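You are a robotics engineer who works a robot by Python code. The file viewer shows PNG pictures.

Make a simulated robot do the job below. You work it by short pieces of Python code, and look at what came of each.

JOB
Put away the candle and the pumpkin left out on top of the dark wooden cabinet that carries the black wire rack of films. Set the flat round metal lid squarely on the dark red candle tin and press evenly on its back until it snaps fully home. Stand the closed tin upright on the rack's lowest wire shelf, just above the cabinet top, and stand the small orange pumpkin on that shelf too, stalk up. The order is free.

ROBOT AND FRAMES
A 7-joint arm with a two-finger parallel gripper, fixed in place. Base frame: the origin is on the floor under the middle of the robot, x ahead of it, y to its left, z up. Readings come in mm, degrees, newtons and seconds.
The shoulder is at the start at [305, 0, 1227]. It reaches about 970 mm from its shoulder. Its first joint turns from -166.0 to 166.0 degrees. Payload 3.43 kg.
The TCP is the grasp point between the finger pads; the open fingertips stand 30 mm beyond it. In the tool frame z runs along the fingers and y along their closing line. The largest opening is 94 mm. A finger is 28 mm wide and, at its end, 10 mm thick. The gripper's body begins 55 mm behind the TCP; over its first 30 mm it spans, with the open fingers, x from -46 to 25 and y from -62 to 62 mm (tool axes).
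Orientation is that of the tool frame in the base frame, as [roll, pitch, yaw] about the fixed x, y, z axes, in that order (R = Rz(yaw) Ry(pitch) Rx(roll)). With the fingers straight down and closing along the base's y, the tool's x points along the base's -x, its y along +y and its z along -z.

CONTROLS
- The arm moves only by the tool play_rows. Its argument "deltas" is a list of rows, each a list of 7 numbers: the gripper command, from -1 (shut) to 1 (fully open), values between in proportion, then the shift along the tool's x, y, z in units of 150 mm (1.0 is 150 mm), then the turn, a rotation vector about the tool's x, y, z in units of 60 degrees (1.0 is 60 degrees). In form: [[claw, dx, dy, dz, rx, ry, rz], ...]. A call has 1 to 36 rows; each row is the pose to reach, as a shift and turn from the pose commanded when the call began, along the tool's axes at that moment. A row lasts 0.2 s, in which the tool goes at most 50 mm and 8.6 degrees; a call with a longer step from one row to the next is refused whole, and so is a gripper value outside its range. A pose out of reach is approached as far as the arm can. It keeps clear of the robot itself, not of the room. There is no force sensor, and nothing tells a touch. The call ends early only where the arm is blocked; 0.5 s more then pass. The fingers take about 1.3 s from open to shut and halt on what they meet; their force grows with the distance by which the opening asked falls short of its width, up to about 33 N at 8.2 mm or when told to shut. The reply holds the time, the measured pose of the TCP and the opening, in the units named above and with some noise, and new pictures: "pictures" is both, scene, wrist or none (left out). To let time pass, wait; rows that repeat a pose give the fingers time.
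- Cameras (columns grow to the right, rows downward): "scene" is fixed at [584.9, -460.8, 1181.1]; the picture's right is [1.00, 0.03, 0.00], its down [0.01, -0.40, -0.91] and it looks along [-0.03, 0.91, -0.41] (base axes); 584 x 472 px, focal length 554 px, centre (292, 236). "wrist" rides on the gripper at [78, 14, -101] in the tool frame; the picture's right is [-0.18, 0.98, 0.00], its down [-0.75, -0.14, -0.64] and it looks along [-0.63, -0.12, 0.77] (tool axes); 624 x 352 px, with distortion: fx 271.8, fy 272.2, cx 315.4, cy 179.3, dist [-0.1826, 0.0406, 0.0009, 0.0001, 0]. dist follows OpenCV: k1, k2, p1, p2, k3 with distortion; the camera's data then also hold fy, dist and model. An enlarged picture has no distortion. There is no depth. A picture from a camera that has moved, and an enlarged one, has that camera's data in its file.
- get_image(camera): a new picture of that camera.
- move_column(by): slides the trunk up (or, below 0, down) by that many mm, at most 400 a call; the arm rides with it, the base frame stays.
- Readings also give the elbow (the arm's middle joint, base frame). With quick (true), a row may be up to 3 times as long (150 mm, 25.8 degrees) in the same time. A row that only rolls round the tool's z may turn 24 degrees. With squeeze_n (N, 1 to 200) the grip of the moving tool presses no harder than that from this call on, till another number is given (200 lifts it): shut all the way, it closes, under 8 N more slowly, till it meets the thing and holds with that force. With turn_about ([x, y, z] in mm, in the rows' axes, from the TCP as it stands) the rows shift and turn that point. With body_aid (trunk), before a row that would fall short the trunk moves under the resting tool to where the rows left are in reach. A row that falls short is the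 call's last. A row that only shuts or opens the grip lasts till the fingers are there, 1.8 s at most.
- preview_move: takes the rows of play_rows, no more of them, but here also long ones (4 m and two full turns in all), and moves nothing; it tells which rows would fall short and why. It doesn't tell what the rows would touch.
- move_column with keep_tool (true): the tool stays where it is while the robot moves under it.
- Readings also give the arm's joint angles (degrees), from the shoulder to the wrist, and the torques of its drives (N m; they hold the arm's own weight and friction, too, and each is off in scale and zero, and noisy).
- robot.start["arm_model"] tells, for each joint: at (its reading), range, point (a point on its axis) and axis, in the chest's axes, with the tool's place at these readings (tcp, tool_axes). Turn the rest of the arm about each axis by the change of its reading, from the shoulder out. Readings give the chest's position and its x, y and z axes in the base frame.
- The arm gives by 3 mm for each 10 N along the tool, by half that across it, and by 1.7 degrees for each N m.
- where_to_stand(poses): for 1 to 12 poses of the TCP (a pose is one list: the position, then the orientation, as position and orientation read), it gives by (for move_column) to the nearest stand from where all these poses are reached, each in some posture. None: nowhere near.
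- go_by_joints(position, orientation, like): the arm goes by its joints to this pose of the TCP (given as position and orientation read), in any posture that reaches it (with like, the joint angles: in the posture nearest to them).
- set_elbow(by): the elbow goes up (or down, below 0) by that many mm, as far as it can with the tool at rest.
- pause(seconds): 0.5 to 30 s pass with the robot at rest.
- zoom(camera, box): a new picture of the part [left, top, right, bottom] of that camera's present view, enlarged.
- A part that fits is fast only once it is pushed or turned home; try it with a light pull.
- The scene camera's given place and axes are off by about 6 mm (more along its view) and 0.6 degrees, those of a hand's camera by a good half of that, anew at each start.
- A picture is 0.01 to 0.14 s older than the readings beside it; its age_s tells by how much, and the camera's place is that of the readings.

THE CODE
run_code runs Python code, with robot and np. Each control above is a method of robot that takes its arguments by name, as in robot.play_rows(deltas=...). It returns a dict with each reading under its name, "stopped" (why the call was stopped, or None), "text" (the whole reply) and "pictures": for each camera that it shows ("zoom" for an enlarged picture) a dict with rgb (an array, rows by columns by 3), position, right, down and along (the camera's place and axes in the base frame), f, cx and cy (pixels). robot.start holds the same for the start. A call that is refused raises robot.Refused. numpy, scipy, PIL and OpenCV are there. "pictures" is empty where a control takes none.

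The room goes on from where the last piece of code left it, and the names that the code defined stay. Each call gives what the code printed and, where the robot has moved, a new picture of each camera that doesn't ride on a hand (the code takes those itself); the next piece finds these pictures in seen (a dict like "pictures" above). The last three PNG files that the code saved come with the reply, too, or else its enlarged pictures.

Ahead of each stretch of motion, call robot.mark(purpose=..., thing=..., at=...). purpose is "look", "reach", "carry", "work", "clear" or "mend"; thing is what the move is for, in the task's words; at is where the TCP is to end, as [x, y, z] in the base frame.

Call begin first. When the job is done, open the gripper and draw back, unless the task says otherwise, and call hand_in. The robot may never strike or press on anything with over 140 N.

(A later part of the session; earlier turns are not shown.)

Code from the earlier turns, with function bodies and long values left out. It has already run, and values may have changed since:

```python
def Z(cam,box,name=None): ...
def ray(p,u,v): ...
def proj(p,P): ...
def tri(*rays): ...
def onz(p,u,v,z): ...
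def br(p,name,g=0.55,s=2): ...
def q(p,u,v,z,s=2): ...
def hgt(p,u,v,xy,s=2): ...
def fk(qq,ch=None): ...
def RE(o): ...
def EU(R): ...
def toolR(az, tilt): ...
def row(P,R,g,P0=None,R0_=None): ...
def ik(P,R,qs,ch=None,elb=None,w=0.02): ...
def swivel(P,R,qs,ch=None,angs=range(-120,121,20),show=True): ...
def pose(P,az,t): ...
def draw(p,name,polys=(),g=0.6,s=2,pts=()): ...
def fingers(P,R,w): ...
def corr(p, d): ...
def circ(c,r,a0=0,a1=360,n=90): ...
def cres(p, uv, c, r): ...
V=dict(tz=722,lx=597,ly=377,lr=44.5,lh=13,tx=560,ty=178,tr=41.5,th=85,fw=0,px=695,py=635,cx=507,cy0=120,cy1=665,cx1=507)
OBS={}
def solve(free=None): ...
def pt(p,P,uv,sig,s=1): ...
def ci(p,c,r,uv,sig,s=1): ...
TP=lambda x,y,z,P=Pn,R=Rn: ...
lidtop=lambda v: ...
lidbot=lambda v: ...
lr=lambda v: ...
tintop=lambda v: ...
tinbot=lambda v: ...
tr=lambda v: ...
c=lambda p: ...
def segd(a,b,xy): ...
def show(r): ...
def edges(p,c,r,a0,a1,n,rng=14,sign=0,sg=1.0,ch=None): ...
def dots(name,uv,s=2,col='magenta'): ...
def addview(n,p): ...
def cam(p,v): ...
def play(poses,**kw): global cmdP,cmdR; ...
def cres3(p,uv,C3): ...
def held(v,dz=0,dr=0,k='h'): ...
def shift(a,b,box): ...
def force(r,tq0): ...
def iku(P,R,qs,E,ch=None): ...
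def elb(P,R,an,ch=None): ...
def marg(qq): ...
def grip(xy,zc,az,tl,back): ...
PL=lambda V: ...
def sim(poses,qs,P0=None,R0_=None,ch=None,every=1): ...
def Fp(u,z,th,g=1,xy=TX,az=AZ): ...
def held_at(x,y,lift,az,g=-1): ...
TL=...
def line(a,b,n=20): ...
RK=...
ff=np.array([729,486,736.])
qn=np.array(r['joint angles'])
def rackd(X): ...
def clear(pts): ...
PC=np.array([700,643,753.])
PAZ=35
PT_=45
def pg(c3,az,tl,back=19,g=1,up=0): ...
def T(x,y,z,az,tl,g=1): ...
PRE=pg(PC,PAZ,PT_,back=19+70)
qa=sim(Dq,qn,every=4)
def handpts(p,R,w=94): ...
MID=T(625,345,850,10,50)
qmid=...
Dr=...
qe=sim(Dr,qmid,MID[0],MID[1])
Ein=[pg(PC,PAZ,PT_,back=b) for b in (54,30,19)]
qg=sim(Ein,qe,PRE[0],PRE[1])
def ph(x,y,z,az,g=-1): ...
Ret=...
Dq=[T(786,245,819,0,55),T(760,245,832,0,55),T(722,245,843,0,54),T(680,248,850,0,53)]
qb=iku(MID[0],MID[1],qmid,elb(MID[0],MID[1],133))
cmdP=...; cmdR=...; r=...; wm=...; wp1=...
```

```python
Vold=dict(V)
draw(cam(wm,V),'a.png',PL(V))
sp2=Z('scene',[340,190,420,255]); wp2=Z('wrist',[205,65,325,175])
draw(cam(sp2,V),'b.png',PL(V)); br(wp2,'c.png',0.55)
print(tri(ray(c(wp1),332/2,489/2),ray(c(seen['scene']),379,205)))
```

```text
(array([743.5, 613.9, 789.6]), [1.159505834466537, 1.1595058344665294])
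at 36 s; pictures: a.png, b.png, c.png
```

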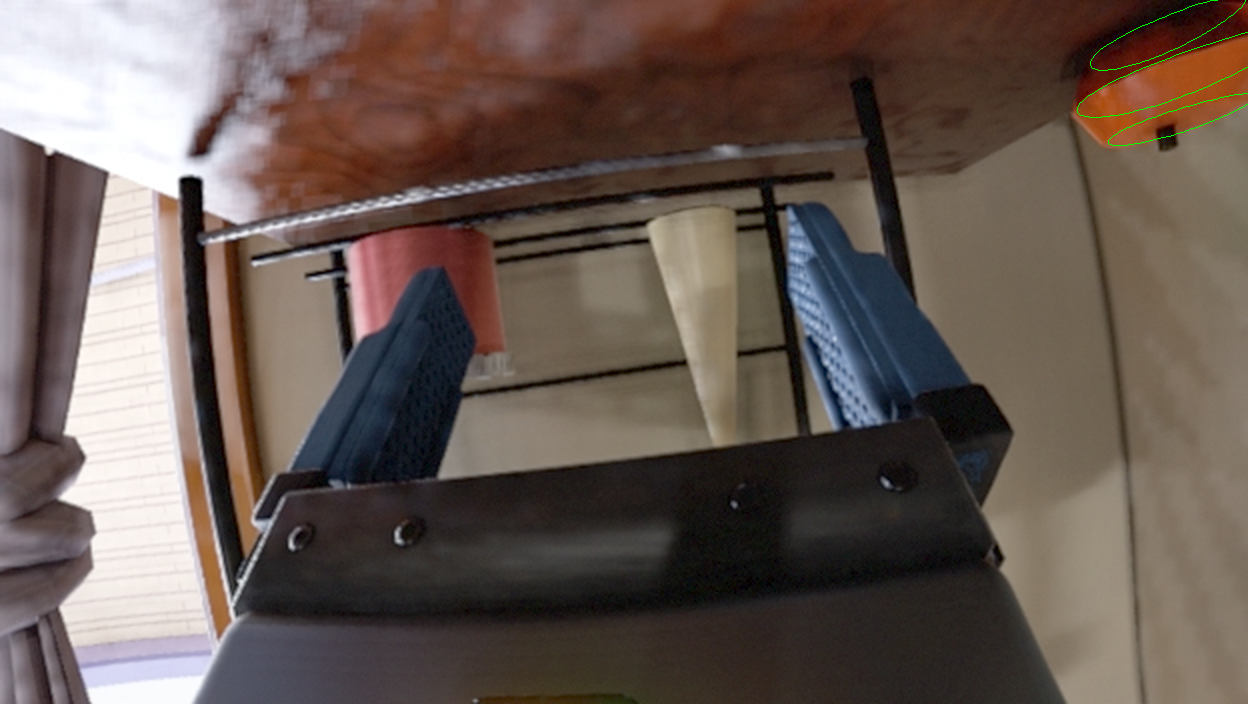

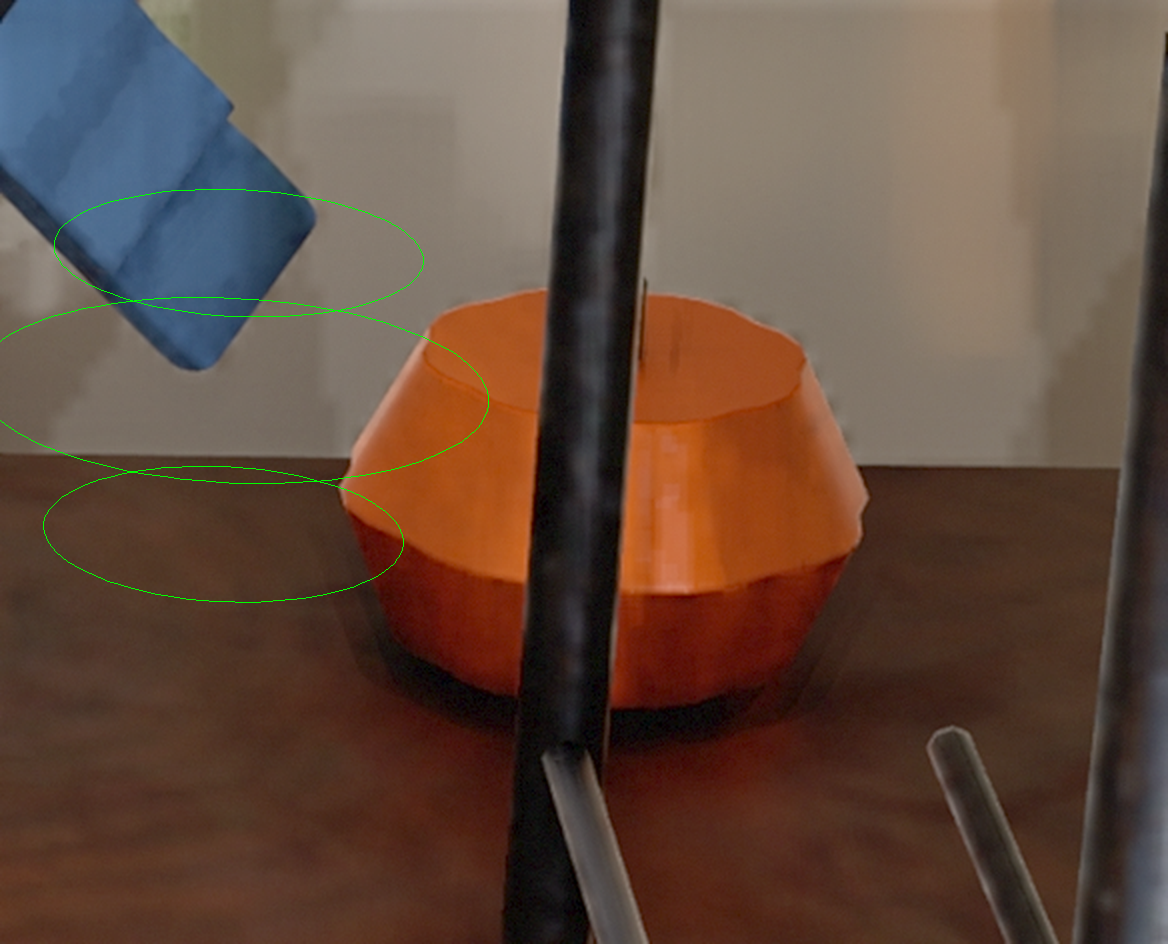

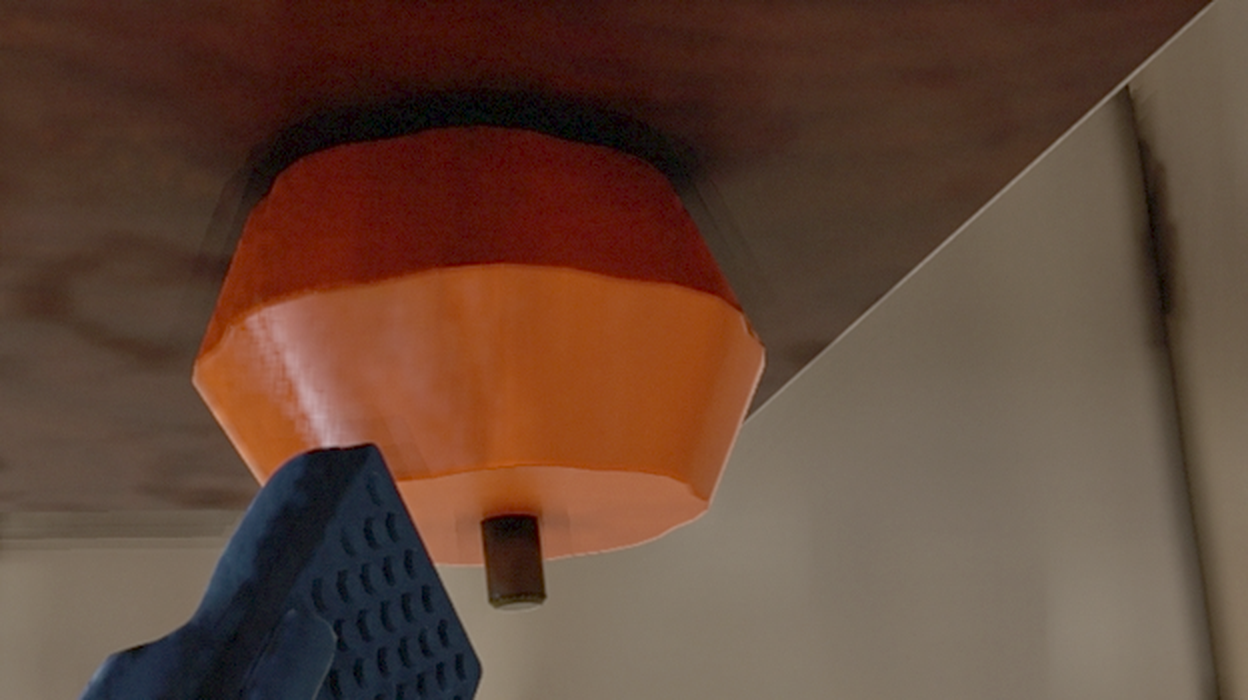

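```python
for k in ['p','p1','p2','p3','p4','p5','p6']: OBS.pop(k,None)
addview('v7',wp2)
V.update(px=743.5,py=614,pz0=0,pzs=58)
eq=lambda v:(v['px'],v['py'],v['tz']+v['pz1']); tp=lambda v:(v['px'],v['py'],v['tz']+v['pz2']); bs=lambda v:(v['px'],v['py'],v['tz']+v['pz0'])
OBS['p1']=ci(sp2,eq,lambda v:v['pm'],[(339,488),(868,497),(440,558),(520,582),(680,594),(770,577),(855,548)],3,2)
OBS['p2']=ci(sp2,tp,lambda v:v['pt'],[(422,350),(806,360),(680,422),(500,403),(540,291),(680,296),(780,330)],3,2)
OBS['p3']=ci(sp2,bs,lambda v:v['pb'],[(395,645),(480,688),(640,708),(770,685)],3,2)
OBS['p4']=ci(wp2,eq,lambda v:v['pm'],[(193,375),(240,320),(340,289),(500,263),(650,281),(740,310),(765,355)],4,2)
OBS['p5']=ci(wp2,tp,lambda v:v['pt'],[(410,480),(540,466),(660,476),(710,505),(640,545),(470,565)],4,2)
OBS['p6']=ci(wp2,bs,lambda v:v['pb'],[(280,175),(340,146),(470,126),(570,140),(650,163)],4,2)
OBS['p7']=pt(wp2,lambda v:(v['px'],v['py'],v['tz']+v['pzs']),(518,602),1.5,2)
solve(['px','py','pb','pm','pt','pz0','pz1','pz2','pzs']+['v7_%d'%i for i in range(6)])
PL=lambda V:[(circ((V['px'],V['py'],V['tz']+z),r_),'lime') for z,r_ in ((V['pz0'],V['pb']),(V['pz1'],V['pm']),(V['pz2'],V['pt']))]
draw(cam(sp2,V),'a.png',PL(V));draw(cam(wp2,V),'b.png',PL(V))
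PC=np.array([V['px'],V['py'],V['tz']+V['pz1']]); PAZ=24
qn=np.array(r['joint angles'])
Ein=[T(660,597,814,31,45),pg(PC,26,45,back=80),pg(PC,PAZ,45,back=62),pg(PC,PAZ,45,back=38),pg(PC,PAZ,45,back=24),pg(PC,PAZ,45,back=19)]
qg=sim(Ein,qn)
print([round(np.linalg.norm(handpts(a[0],a[1])[:,:2]-ff[:2],axis=1).min()) for a in Ein],[round(handpts(a[0],a[1])[:,2].min()) for a in Ein])
print(robot.preview_move(deltas=[row(*a) for a in Ein])['text'])
```

```text
{'px': (749.87, 0.42), 'py': (603.79, 0.8), 'pb': (30.47, 2.06), 'pm': (37.6, 0.45), 'pt': (26.88, 0.45), 'pz0': (2.89, 1.4), 'pz1': (23.37, 0.54), 'pz2': (44.1, 0.47), 'pzs': (55.43, 0.62), 'v7_0': (-0.17, 0.41), 'v7_1': (-0.84, 0.6), 'v7_2': (-0.23, 0.42), 'v7_3': (0.34, 0.17), 'v7_4': (-0.08, 0.13), 'v7_5': (0.05, 0.12)}
{'prior': 0.77, 'f1': 0.62, 'f2': 1.05, 'f3': 0.07, 'f4': 0.46, 'f5': 0.15, 'f6': 0.74, 'l1': 0.98, 'l1b': 0.55, 'l2': 0.3, 'l2b': 0.66, 't1': 0.54, 't1b': 0.48, 't2': 0.61, 't2b': 0.35, 'c1': 0.5, 'c2': 0.69, 'c3': 1.12, 'c4': 0.25, 'pvv0': 0.22, 'pvv1': 0.41, 'f7': 1.18, 'l3': 0.45, 'pvv4': 0.51, 'h1': 0.45, 'h1c': 1.07, 'h1b': 0.48, 'h2': 1.28, 'h2b': 1.68, 't4': 0.24, 't4b': 0.37, 't5': 0.84, 'c5': 0.13, 'f8': 0.68, 'pvv7': 1.51, 'p1': 0.46, 'p2': 0.21, 'p3': 0.39, 'p4': 0.42, 'p5': 0.31, 'p6': 0.42, 'p7': 0.06}
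0 [660. 597. 814.] step 15 4.0 q [-25.  48. -77.  80.   4. -77.  72.] m 38 e 0.0 E [566. 164. 966.] [ 75. 109.]
1 [699. 579. 810.] step 43 5.0 q [-23.  48. -76.  78.   4. -77.  73.] m 38 e 0.0 E [572. 156. 967.] [ 69. 103.]
2 [709.8 586.  797.3] step 18 2.0 q [-26.  49. -75.  73.   4. -75.  75.] m 40 e 0.0 E [568. 169. 971.] [72. 99.]
3 [725.3 592.9 780.3] step 24 0.0 q [-28.  50. -74.  67.   4. -71.  75.] m 44 e 0.0 E [565. 179. 975.] [75. 85.]
4 [734.4 596.9 770.4] step 14 0.0 q [-29.  50. -74.  63.   4. -68.  76.] m 47 e 0.0 E [563. 186. 978.] [78. 78.]
5 [737.6 598.3 766.9] step 5 0.0 q [-30.  50. -74.  61.   4. -67.  76.] m 48 e 0.0 E [562. 189. 979.] [79. 75.]
[69, 36, 37, 39, 38, 37] [783, 779, 766, 749, 739, 736]
every row is in reach
at 36 s; pictures: scene, a.png, b.png
```

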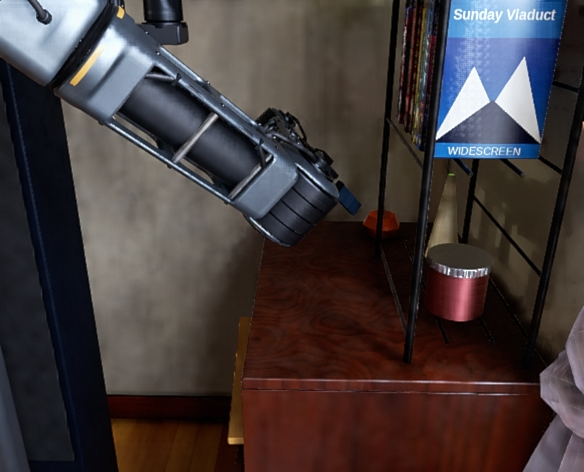

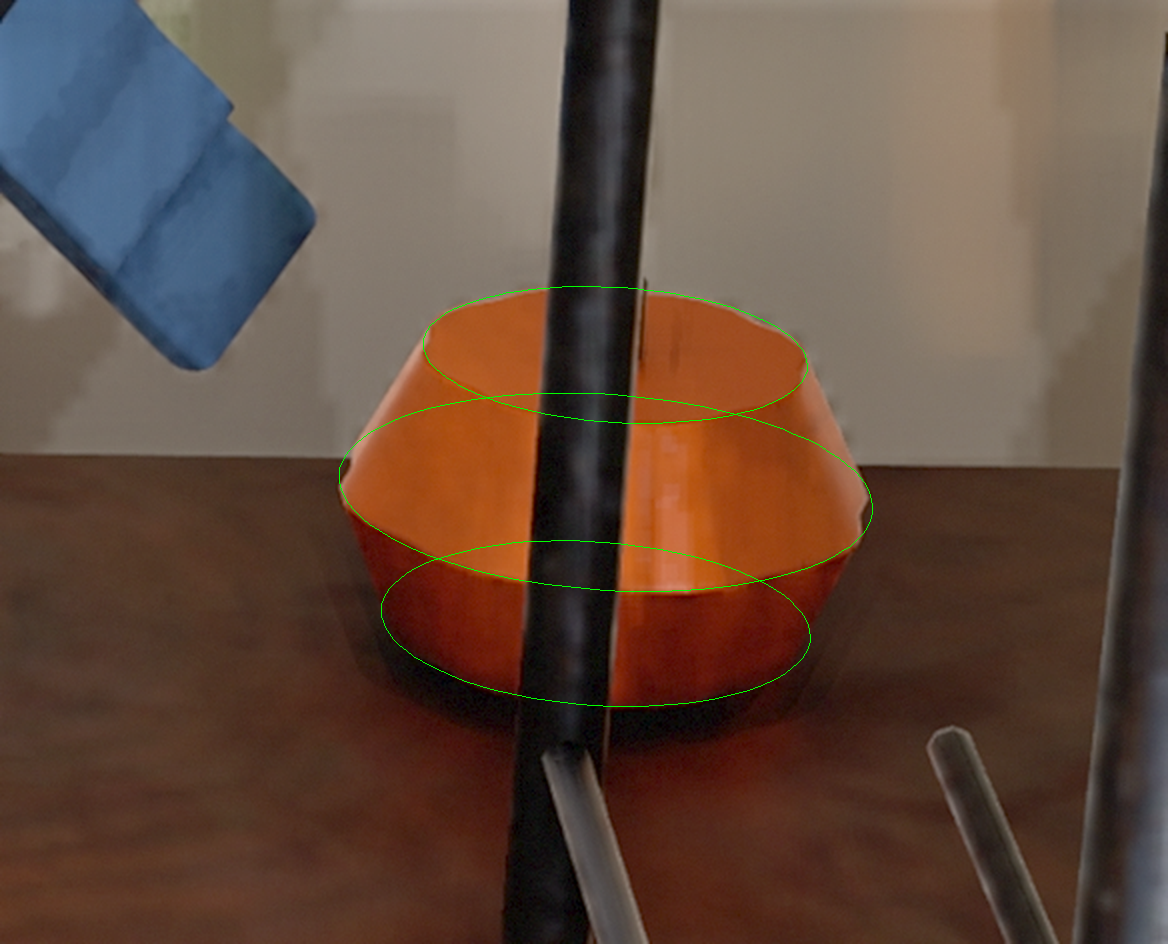

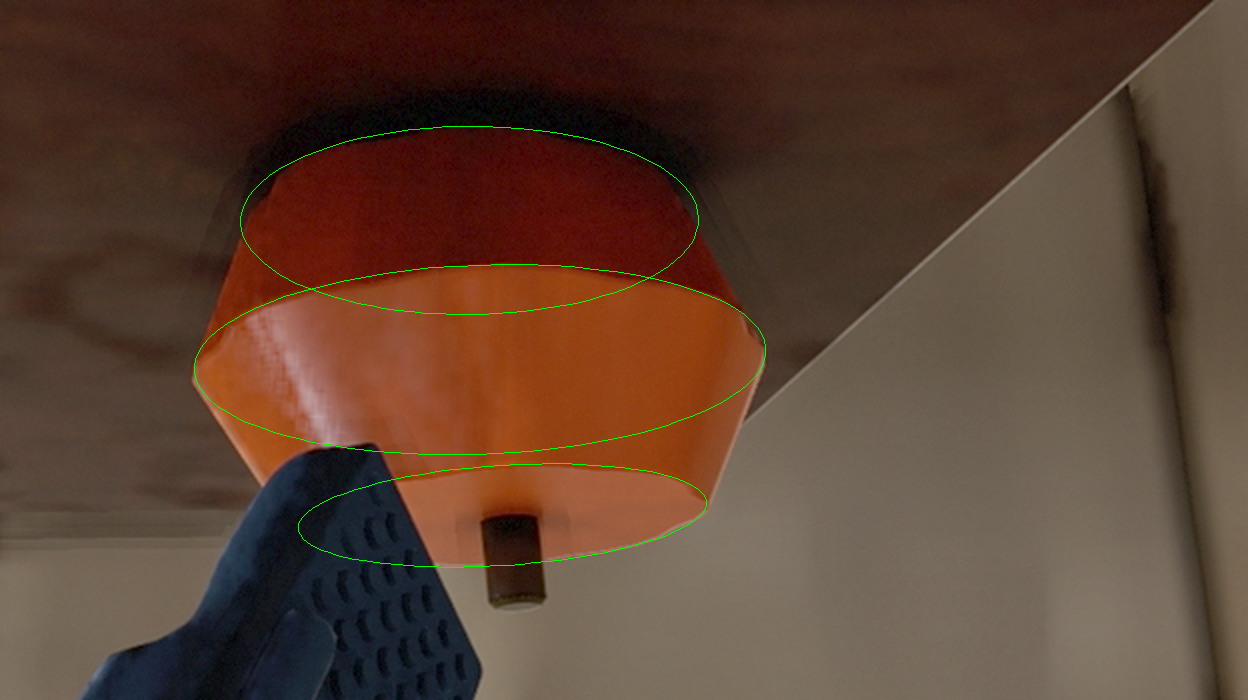

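```python
sp3=Z('scene',[340,190,420,255]); print('moved since',shift(sp2,sp3,(325,150,440,360)))
PAZ=21
robot.mark(purpose='reach',thing='small orange pumpkin',at=[float(x) for x in pg(PC,PAZ,45)[0]])
if abs(shift(sp2,sp3,(325,150,440,360))[0])<2:
    r=play([T(660,599,816,31,45),T(682,587,816,25,45),pg(PC,PAZ,45,back=78)])
    sp4=Z('scene',[340,190,420,255]); wp4=Z('wrist',[220,50,420,200])
    print('moved since',shift(sp2,sp4,(325,150,440,360)))
    draw(cam(sp4,V),'a.png',PL(V));draw(cam(wp4,V),'b.png',PL(V))
```

```text
moved since (0.0, 0.0, 1.0)
cmd [698.4 584.  808.6] meas [698.1, 583.8, 808.7] [-179.8, 44.7, -158.7] w 94.0 elbow [569.0, 170.2, 968.6] q [-26.5, 49.1, -74.2, 75.6, 3.1, -80.5, 77.1] tq [-0.44, 22.03, 7.11, 6.91, -0.87, 0.12, -0.09] ch [307.4, 1.5, 1225.9]
moved since (3.75, 0.75, 0.99)
at 37 s; pictures: scene, a.png, b.png
```

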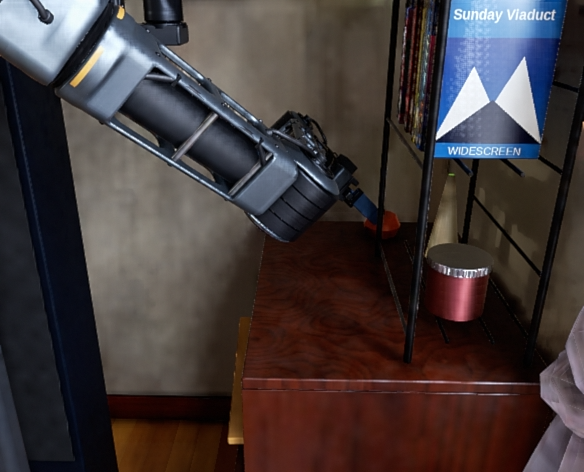

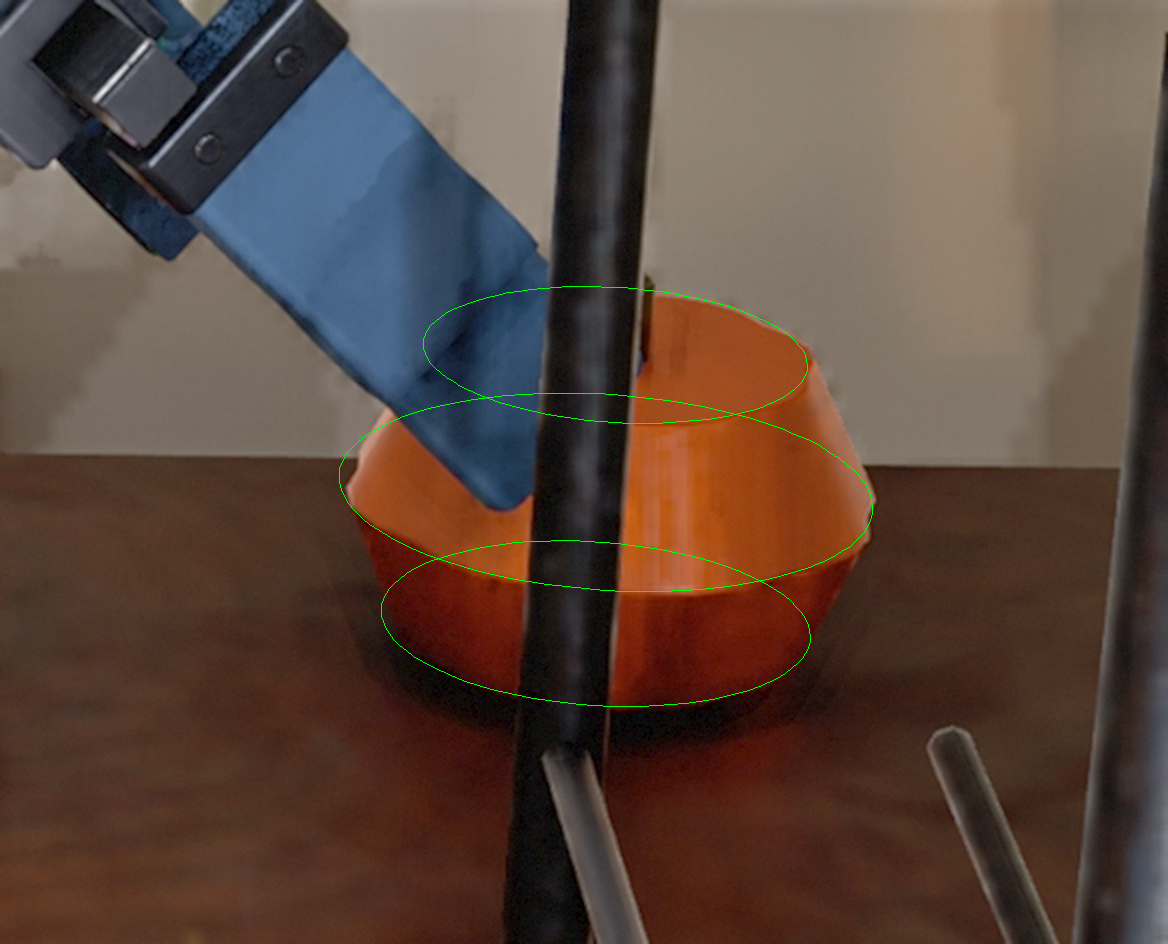

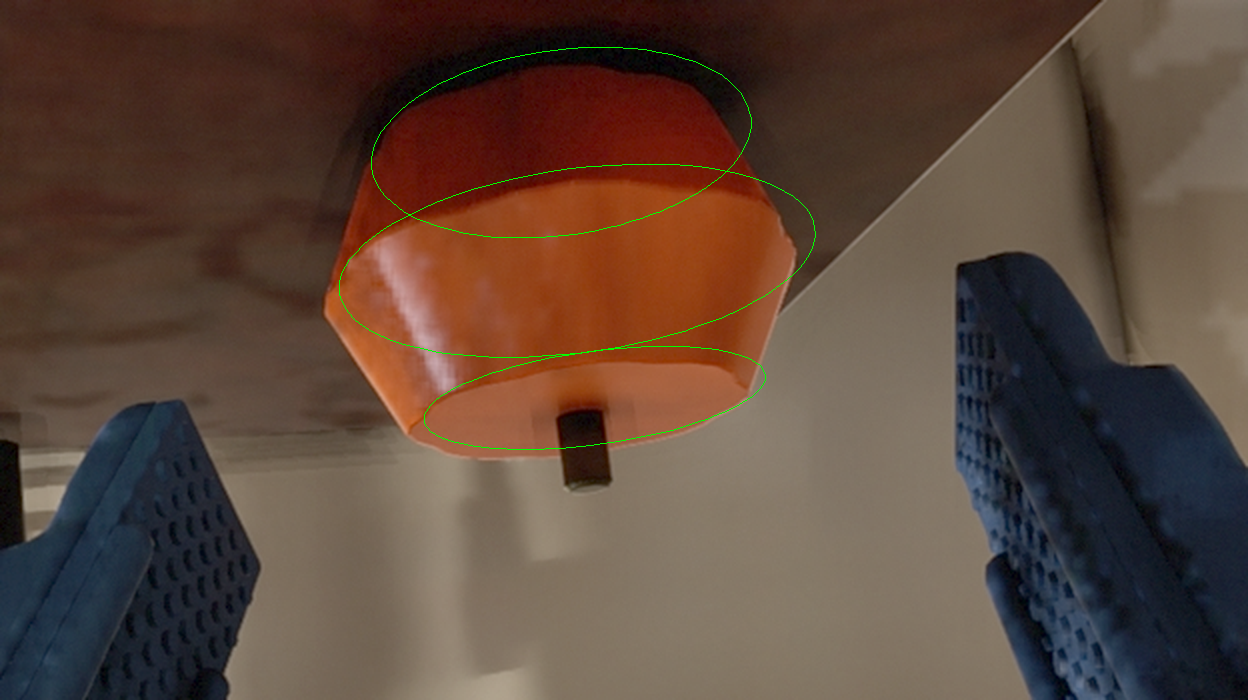

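```python
X,e=tri(ray(c(wp4),587/2,485/2),ray(c(sp4),629/2,278/2)); print(X,e)
PC=np.array([751.2,602.2,754.0])
r=play([pg(PC,PAZ,45,back=b) for b in (62,42,27,19)])
sp5=Z('scene',[340,190,420,255]); wp5=Z('wrist',[200,50,440,230])
sh=shift(sp4,sp5,(385,150,445,300)); print(sh)
Vp=dict(V,px=PC[0],py=PC[1])
draw(cam(wp5,V),'a.png',PL(Vp))
if abs(sh[0])<8 and abs(sh[1])<8 and np.linalg.norm(np.array(r['position'])-cmdP)<3:
    r=play([(cmdP,cmdR,-1)],squeeze_n=22)
    wp6=Z('wrist',[200,50,440,230]); sp6=Z('scene',[340,190,420,255])
    draw(cam(wp6,V),'b.png',PL(Vp));draw(cam(sp6,V),'c.png',PL(Vp))
```

```text
[750.7 601.  786.7] [0.08776303149315097, 0.08776303149317376]
cmd [738.7 597.4 767.4] meas [738.4, 597.3, 766.7] [-179.7, 44.7, -158.6] w 94.0 elbow [557.3, 192.5, 977.4] q [-30.6, 50.2, -72.2, 61.4, 3.5, -69.6, 77.0] tq [0.04, 23.33, 6.35, 5.92, -0.87, 0.3, -0.12] ch [307.4, 1.5, 1225.9]
(0.25, 0.0, 0.94)
cmd [738.7 597.4 767.4] meas [738.2, 597.5, 766.4] [-179.9, 45.0, -158.8] w 68.1 elbow [563.3, 194.6, 980.3] q [-30.5, 50.7, -73.4, 61.1, 4.1, -69.3, 78.0] tq [-0.53, 23.26, 6.35, 6.2, -0.7, 0.28, 0.01] ch [307.3, 0.9, 1224.3]
at 40 s; pictures: scene, a.png, b.png, c.png
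```

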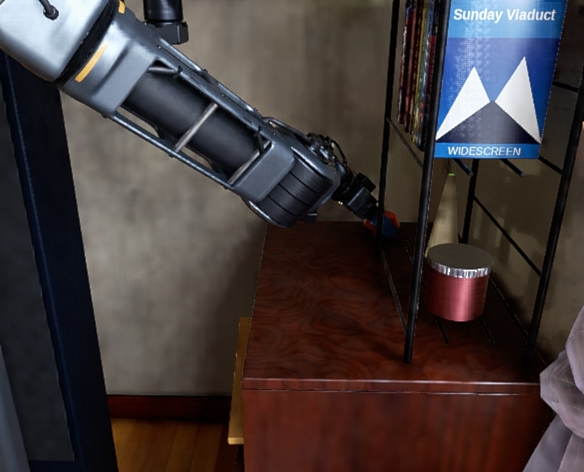

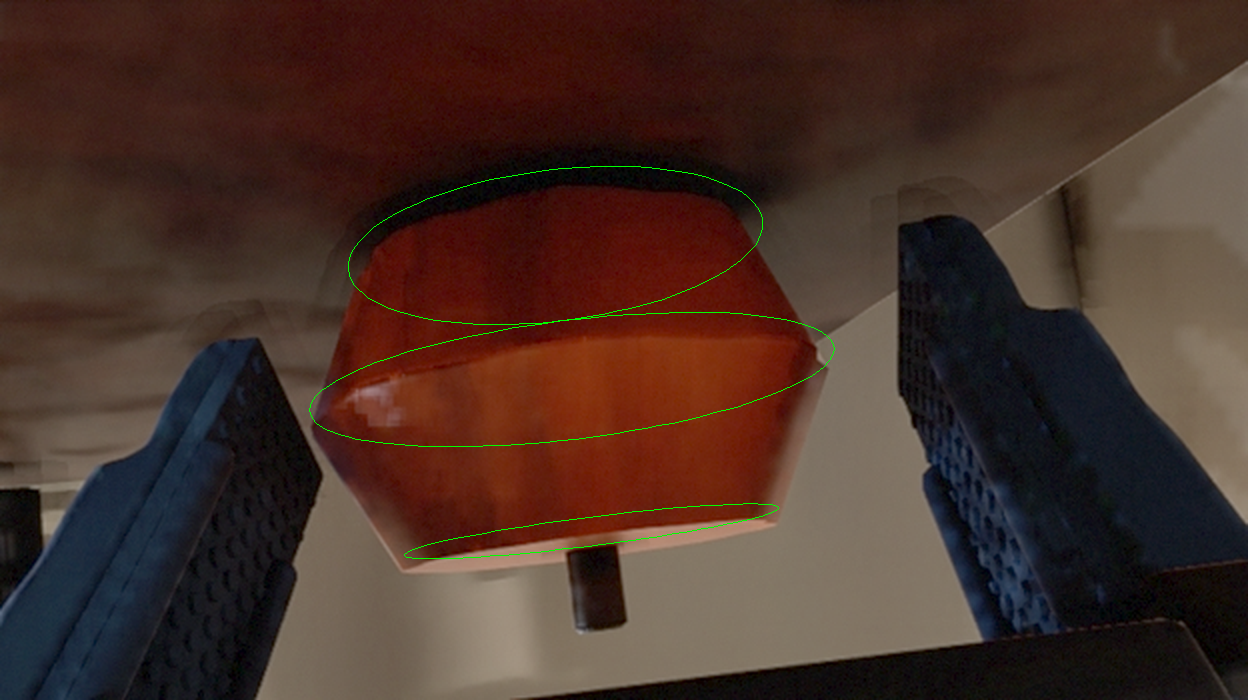

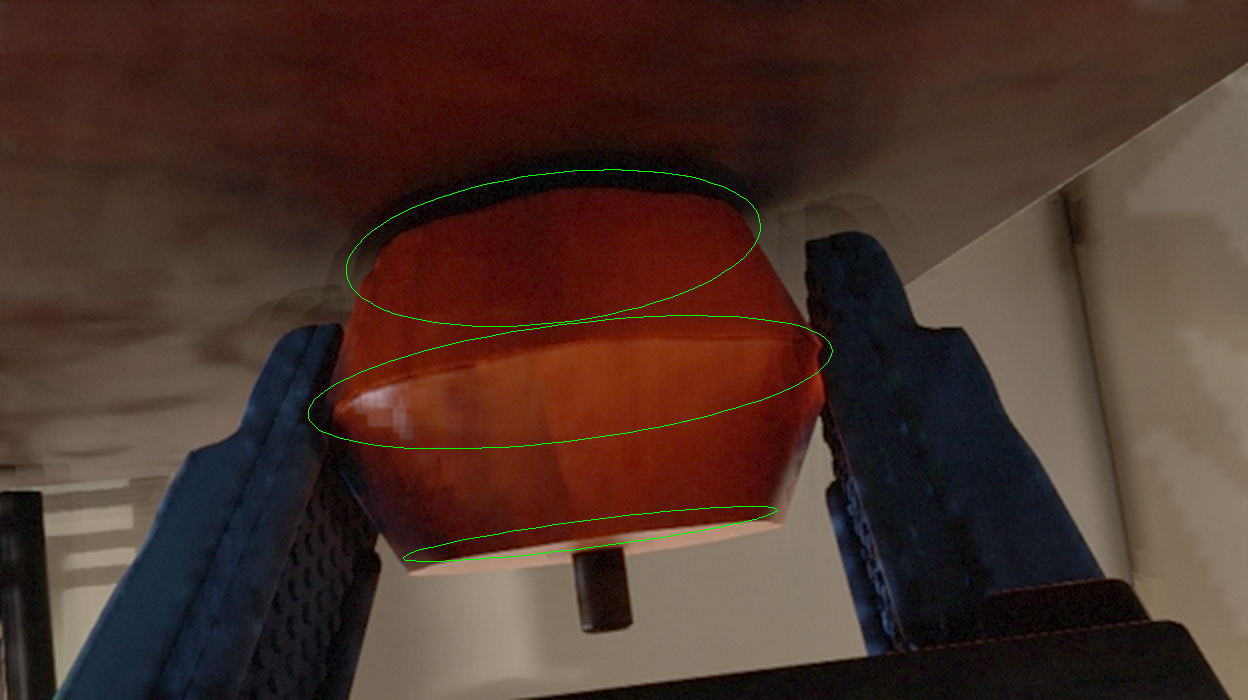

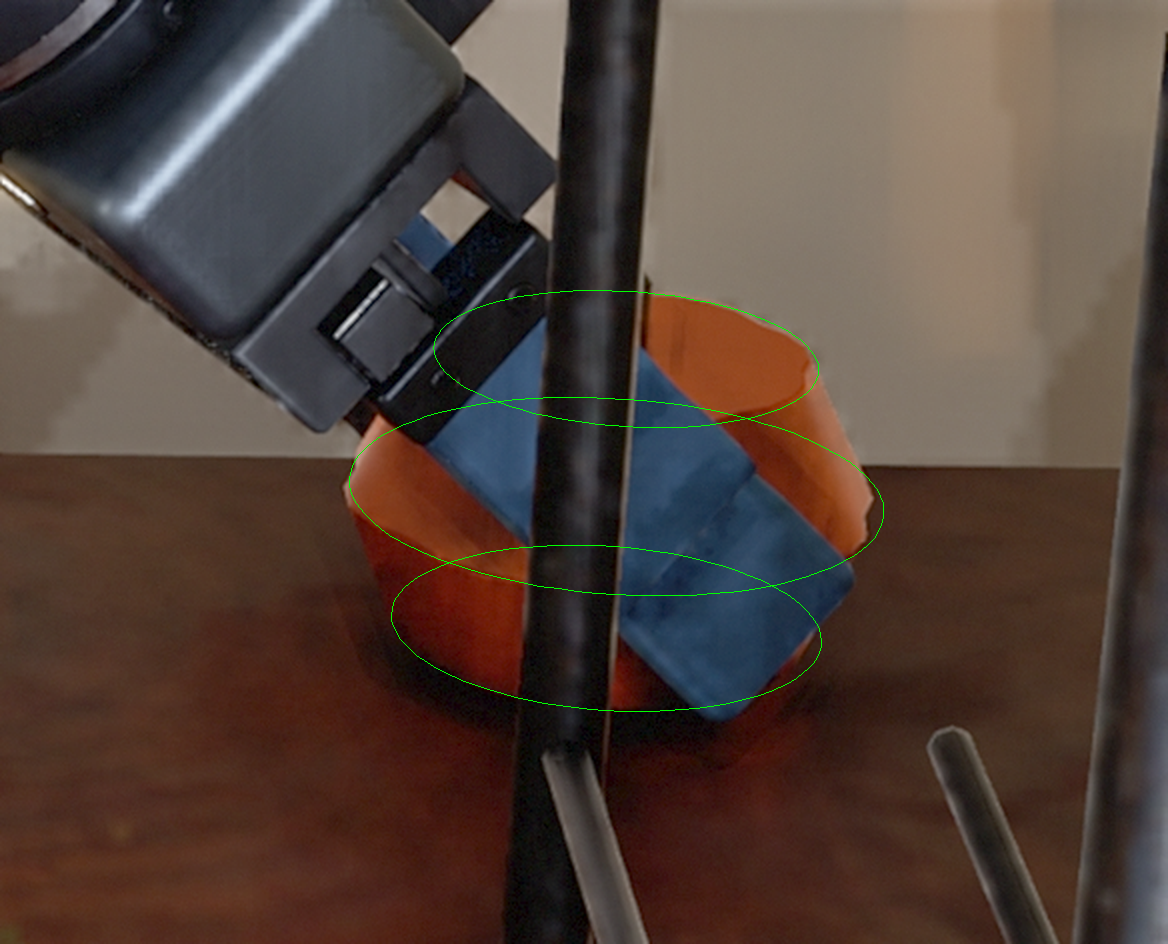

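```python
qn=np.array(r['joint angles'])
Ret=[ph(750,602,764,21),ph(735,596,786,21),ph(702,582,806,20),ph(670,553,818,18),ph(654,512,824,15),ph(651,466,826,11),ph(657,421,826,7),ph(676,383,825,3.5),ph(707,361,822,1),ph(737,355,815,0),ph(751,355,806,0),ph(754,355,798,0)]
qs_=sim(Ret,qn,every=2)
print([round(np.linalg.norm(handpts(a[0],a[1],70)[:,:2]-ff[:2],axis=1).min()) for a in Ret],[round(np.linalg.norm((a[0]+19*a[1][:,2])[:2]-ff[:2])-44) for a in Ret])
pv=robot.preview_move(deltas=[row(*a) for a in Ret])['text']; print(pv)
if pv.startswith('every'):
    robot.mark(purpose='carry',thing='small orange pumpkin, to the lowest wire shelf',at=[741,355,807])
    r=play(Ret)
    sq=Z('scene',[365,205,465,305]); wq=Z('wrist',[200,20,440,200])
    Vq=dict(V,px=753.5,py=355,tz=774)
    RK=[(line([x,y,736],[x,y,1000]),'red') for x in (729,889) for y in (156,486)]+[(line([x,156,766.8],[x,486,766.8]),'yellow') for x in (729,779,839,889)]
    draw(cam(sq,V),'a.png',PL(Vq)+RK);draw(cam(wq,V),'b.png',PL(Vq)+RK)
```

```text
0 [737.5 597.2 777.4] step 10 0.0 q [-30.  51. -73.  62.   4. -70.  78.] m 45 e 0.0 E [563. 193. 983.] [78. 79.]
2 [689.4 577.4 819.4] step 41 1.0 q [-26.  49. -75.  78.   3. -83.  78.] m 32 e 0.0 E [568. 169. 971.] [ 73. 107.]
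4 [641.  508.5 837.4] step 44 3.0 q [-17.  43. -79.  96.  -2. -98.  81.] m 17 e 0.0 E [560. 120. 937.] [ 84. 119.]
6 [643.7 419.4 839.4] step 44 4.0 q [  -4.   37.  -86.  108.   -8. -105.   81.] m 10 e 0.0 E [549.  54. 909.] [119. 139.]
8 [693.6 360.8 835.4] step 38 2.5 q [   7.   37.  -89.  110.   -8. -104.   80.] m 11 e 0.0 E [550.   7. 905.] [150. 126.]
10 [737.6 355.  819.4] step 17 0.0 q [  8.  38. -87. 105.  -6. -98.  79.] m 17 e 0.0 E [558.   1. 911.] [150.  82.]
11 [740.6 355.  811.4] step 9 0.0 q [  9.  38. -87. 103.  -7. -97.  80.] m 18 e 0.0 E [557.   1. 910.] [151.  79.]
[40, 39, 39, 41, 48, 75, 63, 69, 77, 70, 69, 69] [74, 66, 56, 45, 35, 37, 53, 72, 83, 87, 89, 89]
every row is in reach
cmd [740.6 355.  811.4] meas [740.8, 355.5, 812.4] [179.9, 44.7, 179.9] w 68.0 elbow [554.2, 0.2, 908.4] q [8.6, 37.4, -86.6, 104.1, -6.7, -97.5, 78.9] tq [0.12, 14.09, 6.44, 7.66, -0.93, 0.31, 0.01] ch [307.1, -0.2, 1225.8]
at 43 s; pictures: scene, a.png, b.png
```

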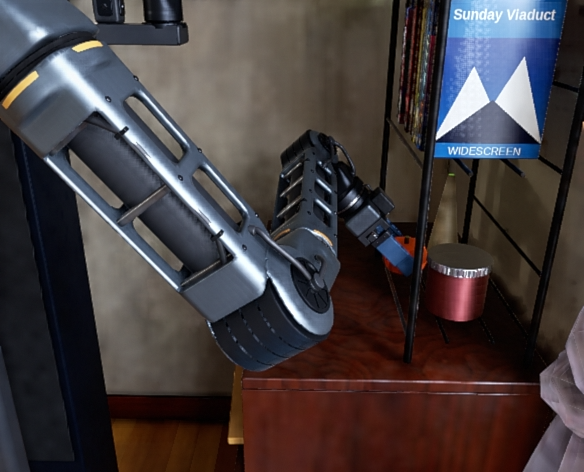

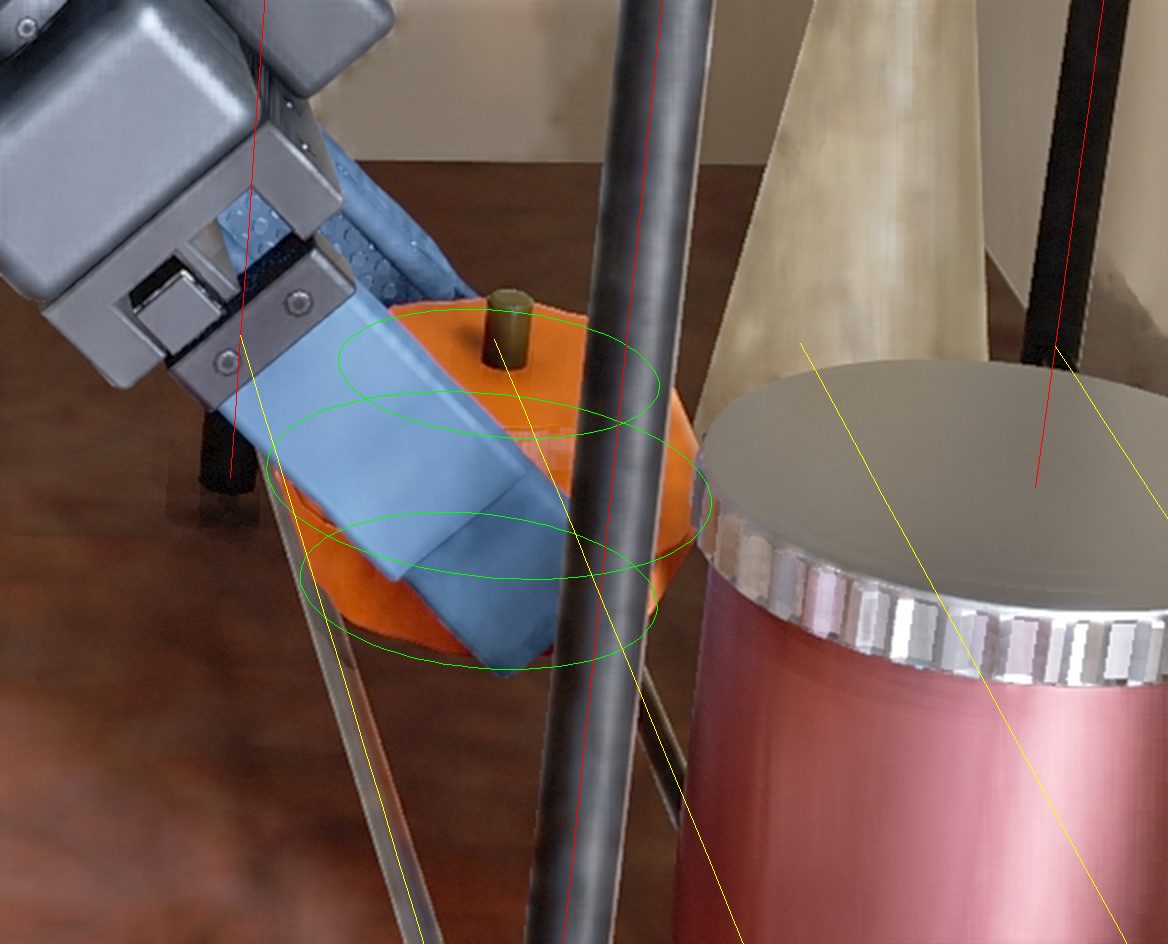

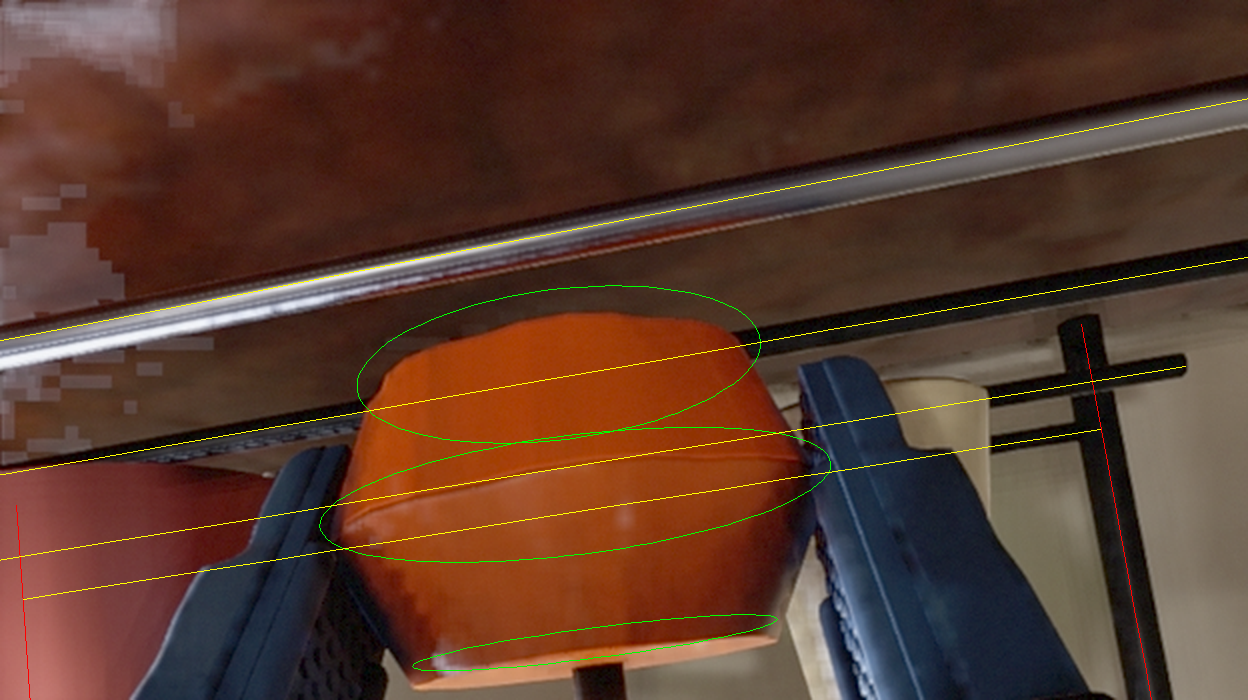

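```python
tq1=r['joint torques']
r=play([ph(754,355,794.5,0),ph(754,355,791.5,0)])
print('force',force(r,tq1))
sr=Z('scene',[365,205,465,305]); wr2=Z('wrist',[200,20,440,200])
Vq=dict(V,px=754.5,py=355,tz=772)
print('stalk shift px',shift(sq,sr,(235,135,285,195)),'mm/px',930/sr['f'])
br(sr,'a.png',0.6);br(wr2,'b.png',0.6)
```

```text
cmd [740.6 355.  804.9] meas [740.9, 354.7, 806.7] [180.0, 45.0, -179.9] w 68.0 elbow [554.5, -0.5, 905.3] q [9.0, 37.1, -87.0, 103.6, -7.3, -96.7, 79.0] tq [0.04, 13.39, 5.0, 6.53, -0.57, -0.13, 0.05] ch [307.0, -0.2, 1225.9]
force [-0.2 -0.3 -3.1]
stalk shift px (0.25, 13.5, 0.98) mm/px 0.35592636534119176
at 44 s; pictures: scene, a.png, b.png
```

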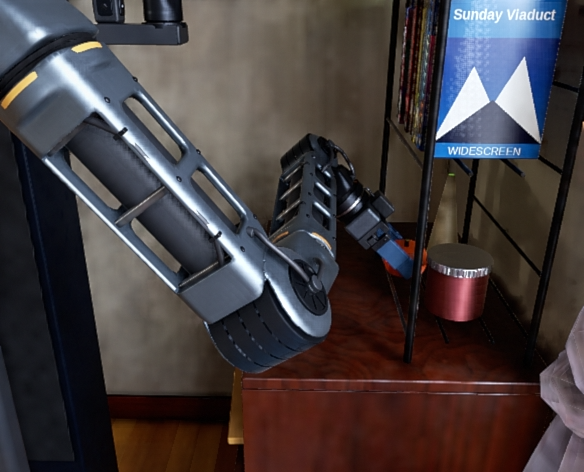

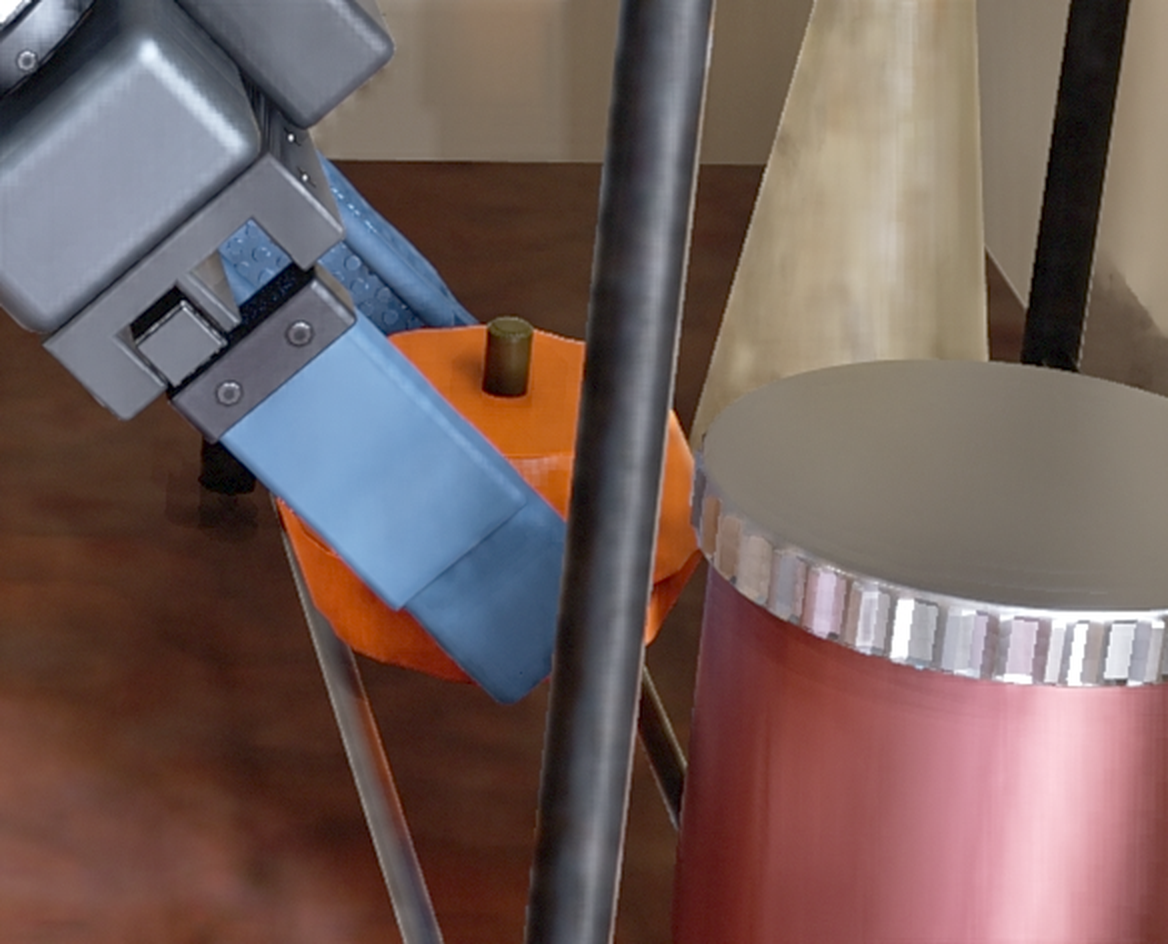

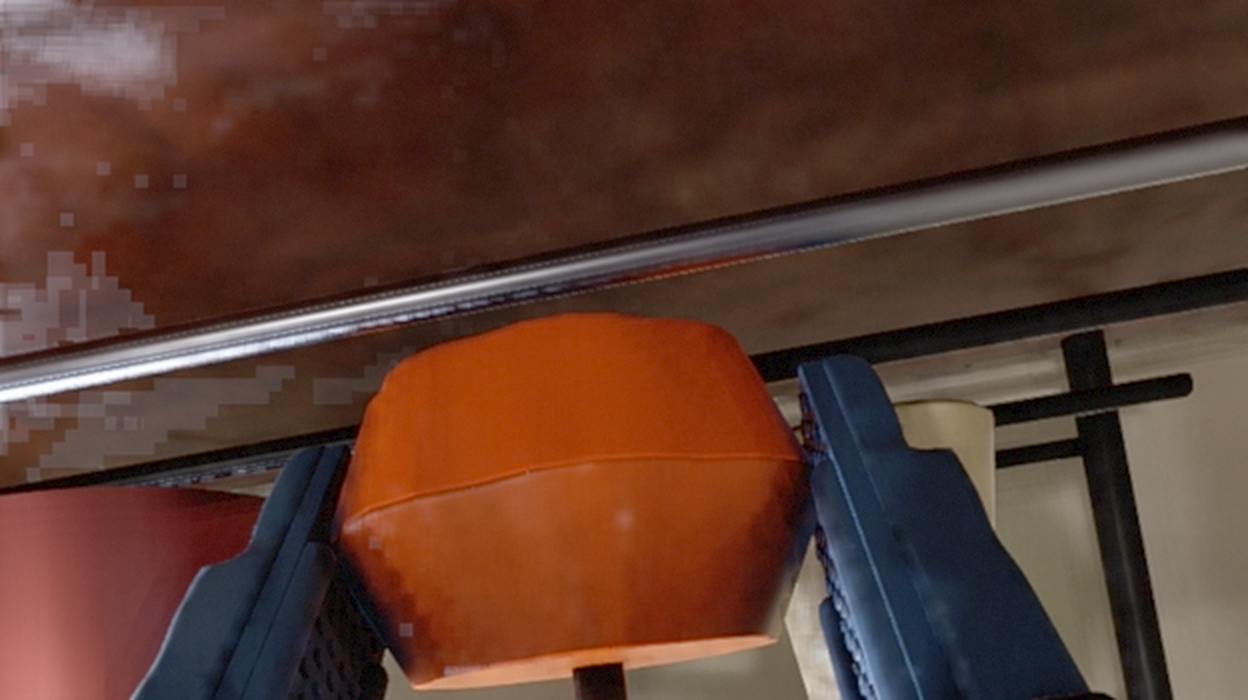

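```python
robot.mark(purpose='clear',thing='small orange pumpkin',at=[600,355,900])
r=play([(cmdP,cmdR,1)],squeeze_n=200)
ss=Z('scene',[365,205,465,305]); ws=Z('wrist',[200,20,440,200])
print('stalk shift px',shift(sr,ss,(238,150,285,205)))
br(ss,'a.png',0.6);br(ws,'b.png',0.6)
```

```text
cmd [740.6 355.  804.9] meas [741.3, 355.9, 806.4] [-179.9, 44.9, -179.9] w 93.7 elbow [554.3, 2.2, 903.6] q [8.8, 37.1, -87.0, 103.5, -7.3, -96.7, 79.0] tq [0.27, 14.33, 6.63, 7.49, -0.95, 0.2, -0.02] ch [307.1, -0.2, 1225.8]
stalk shift px (-0.25, 0.0, 0.98)
at 45 s; pictures: scene, a.png, b.png
```

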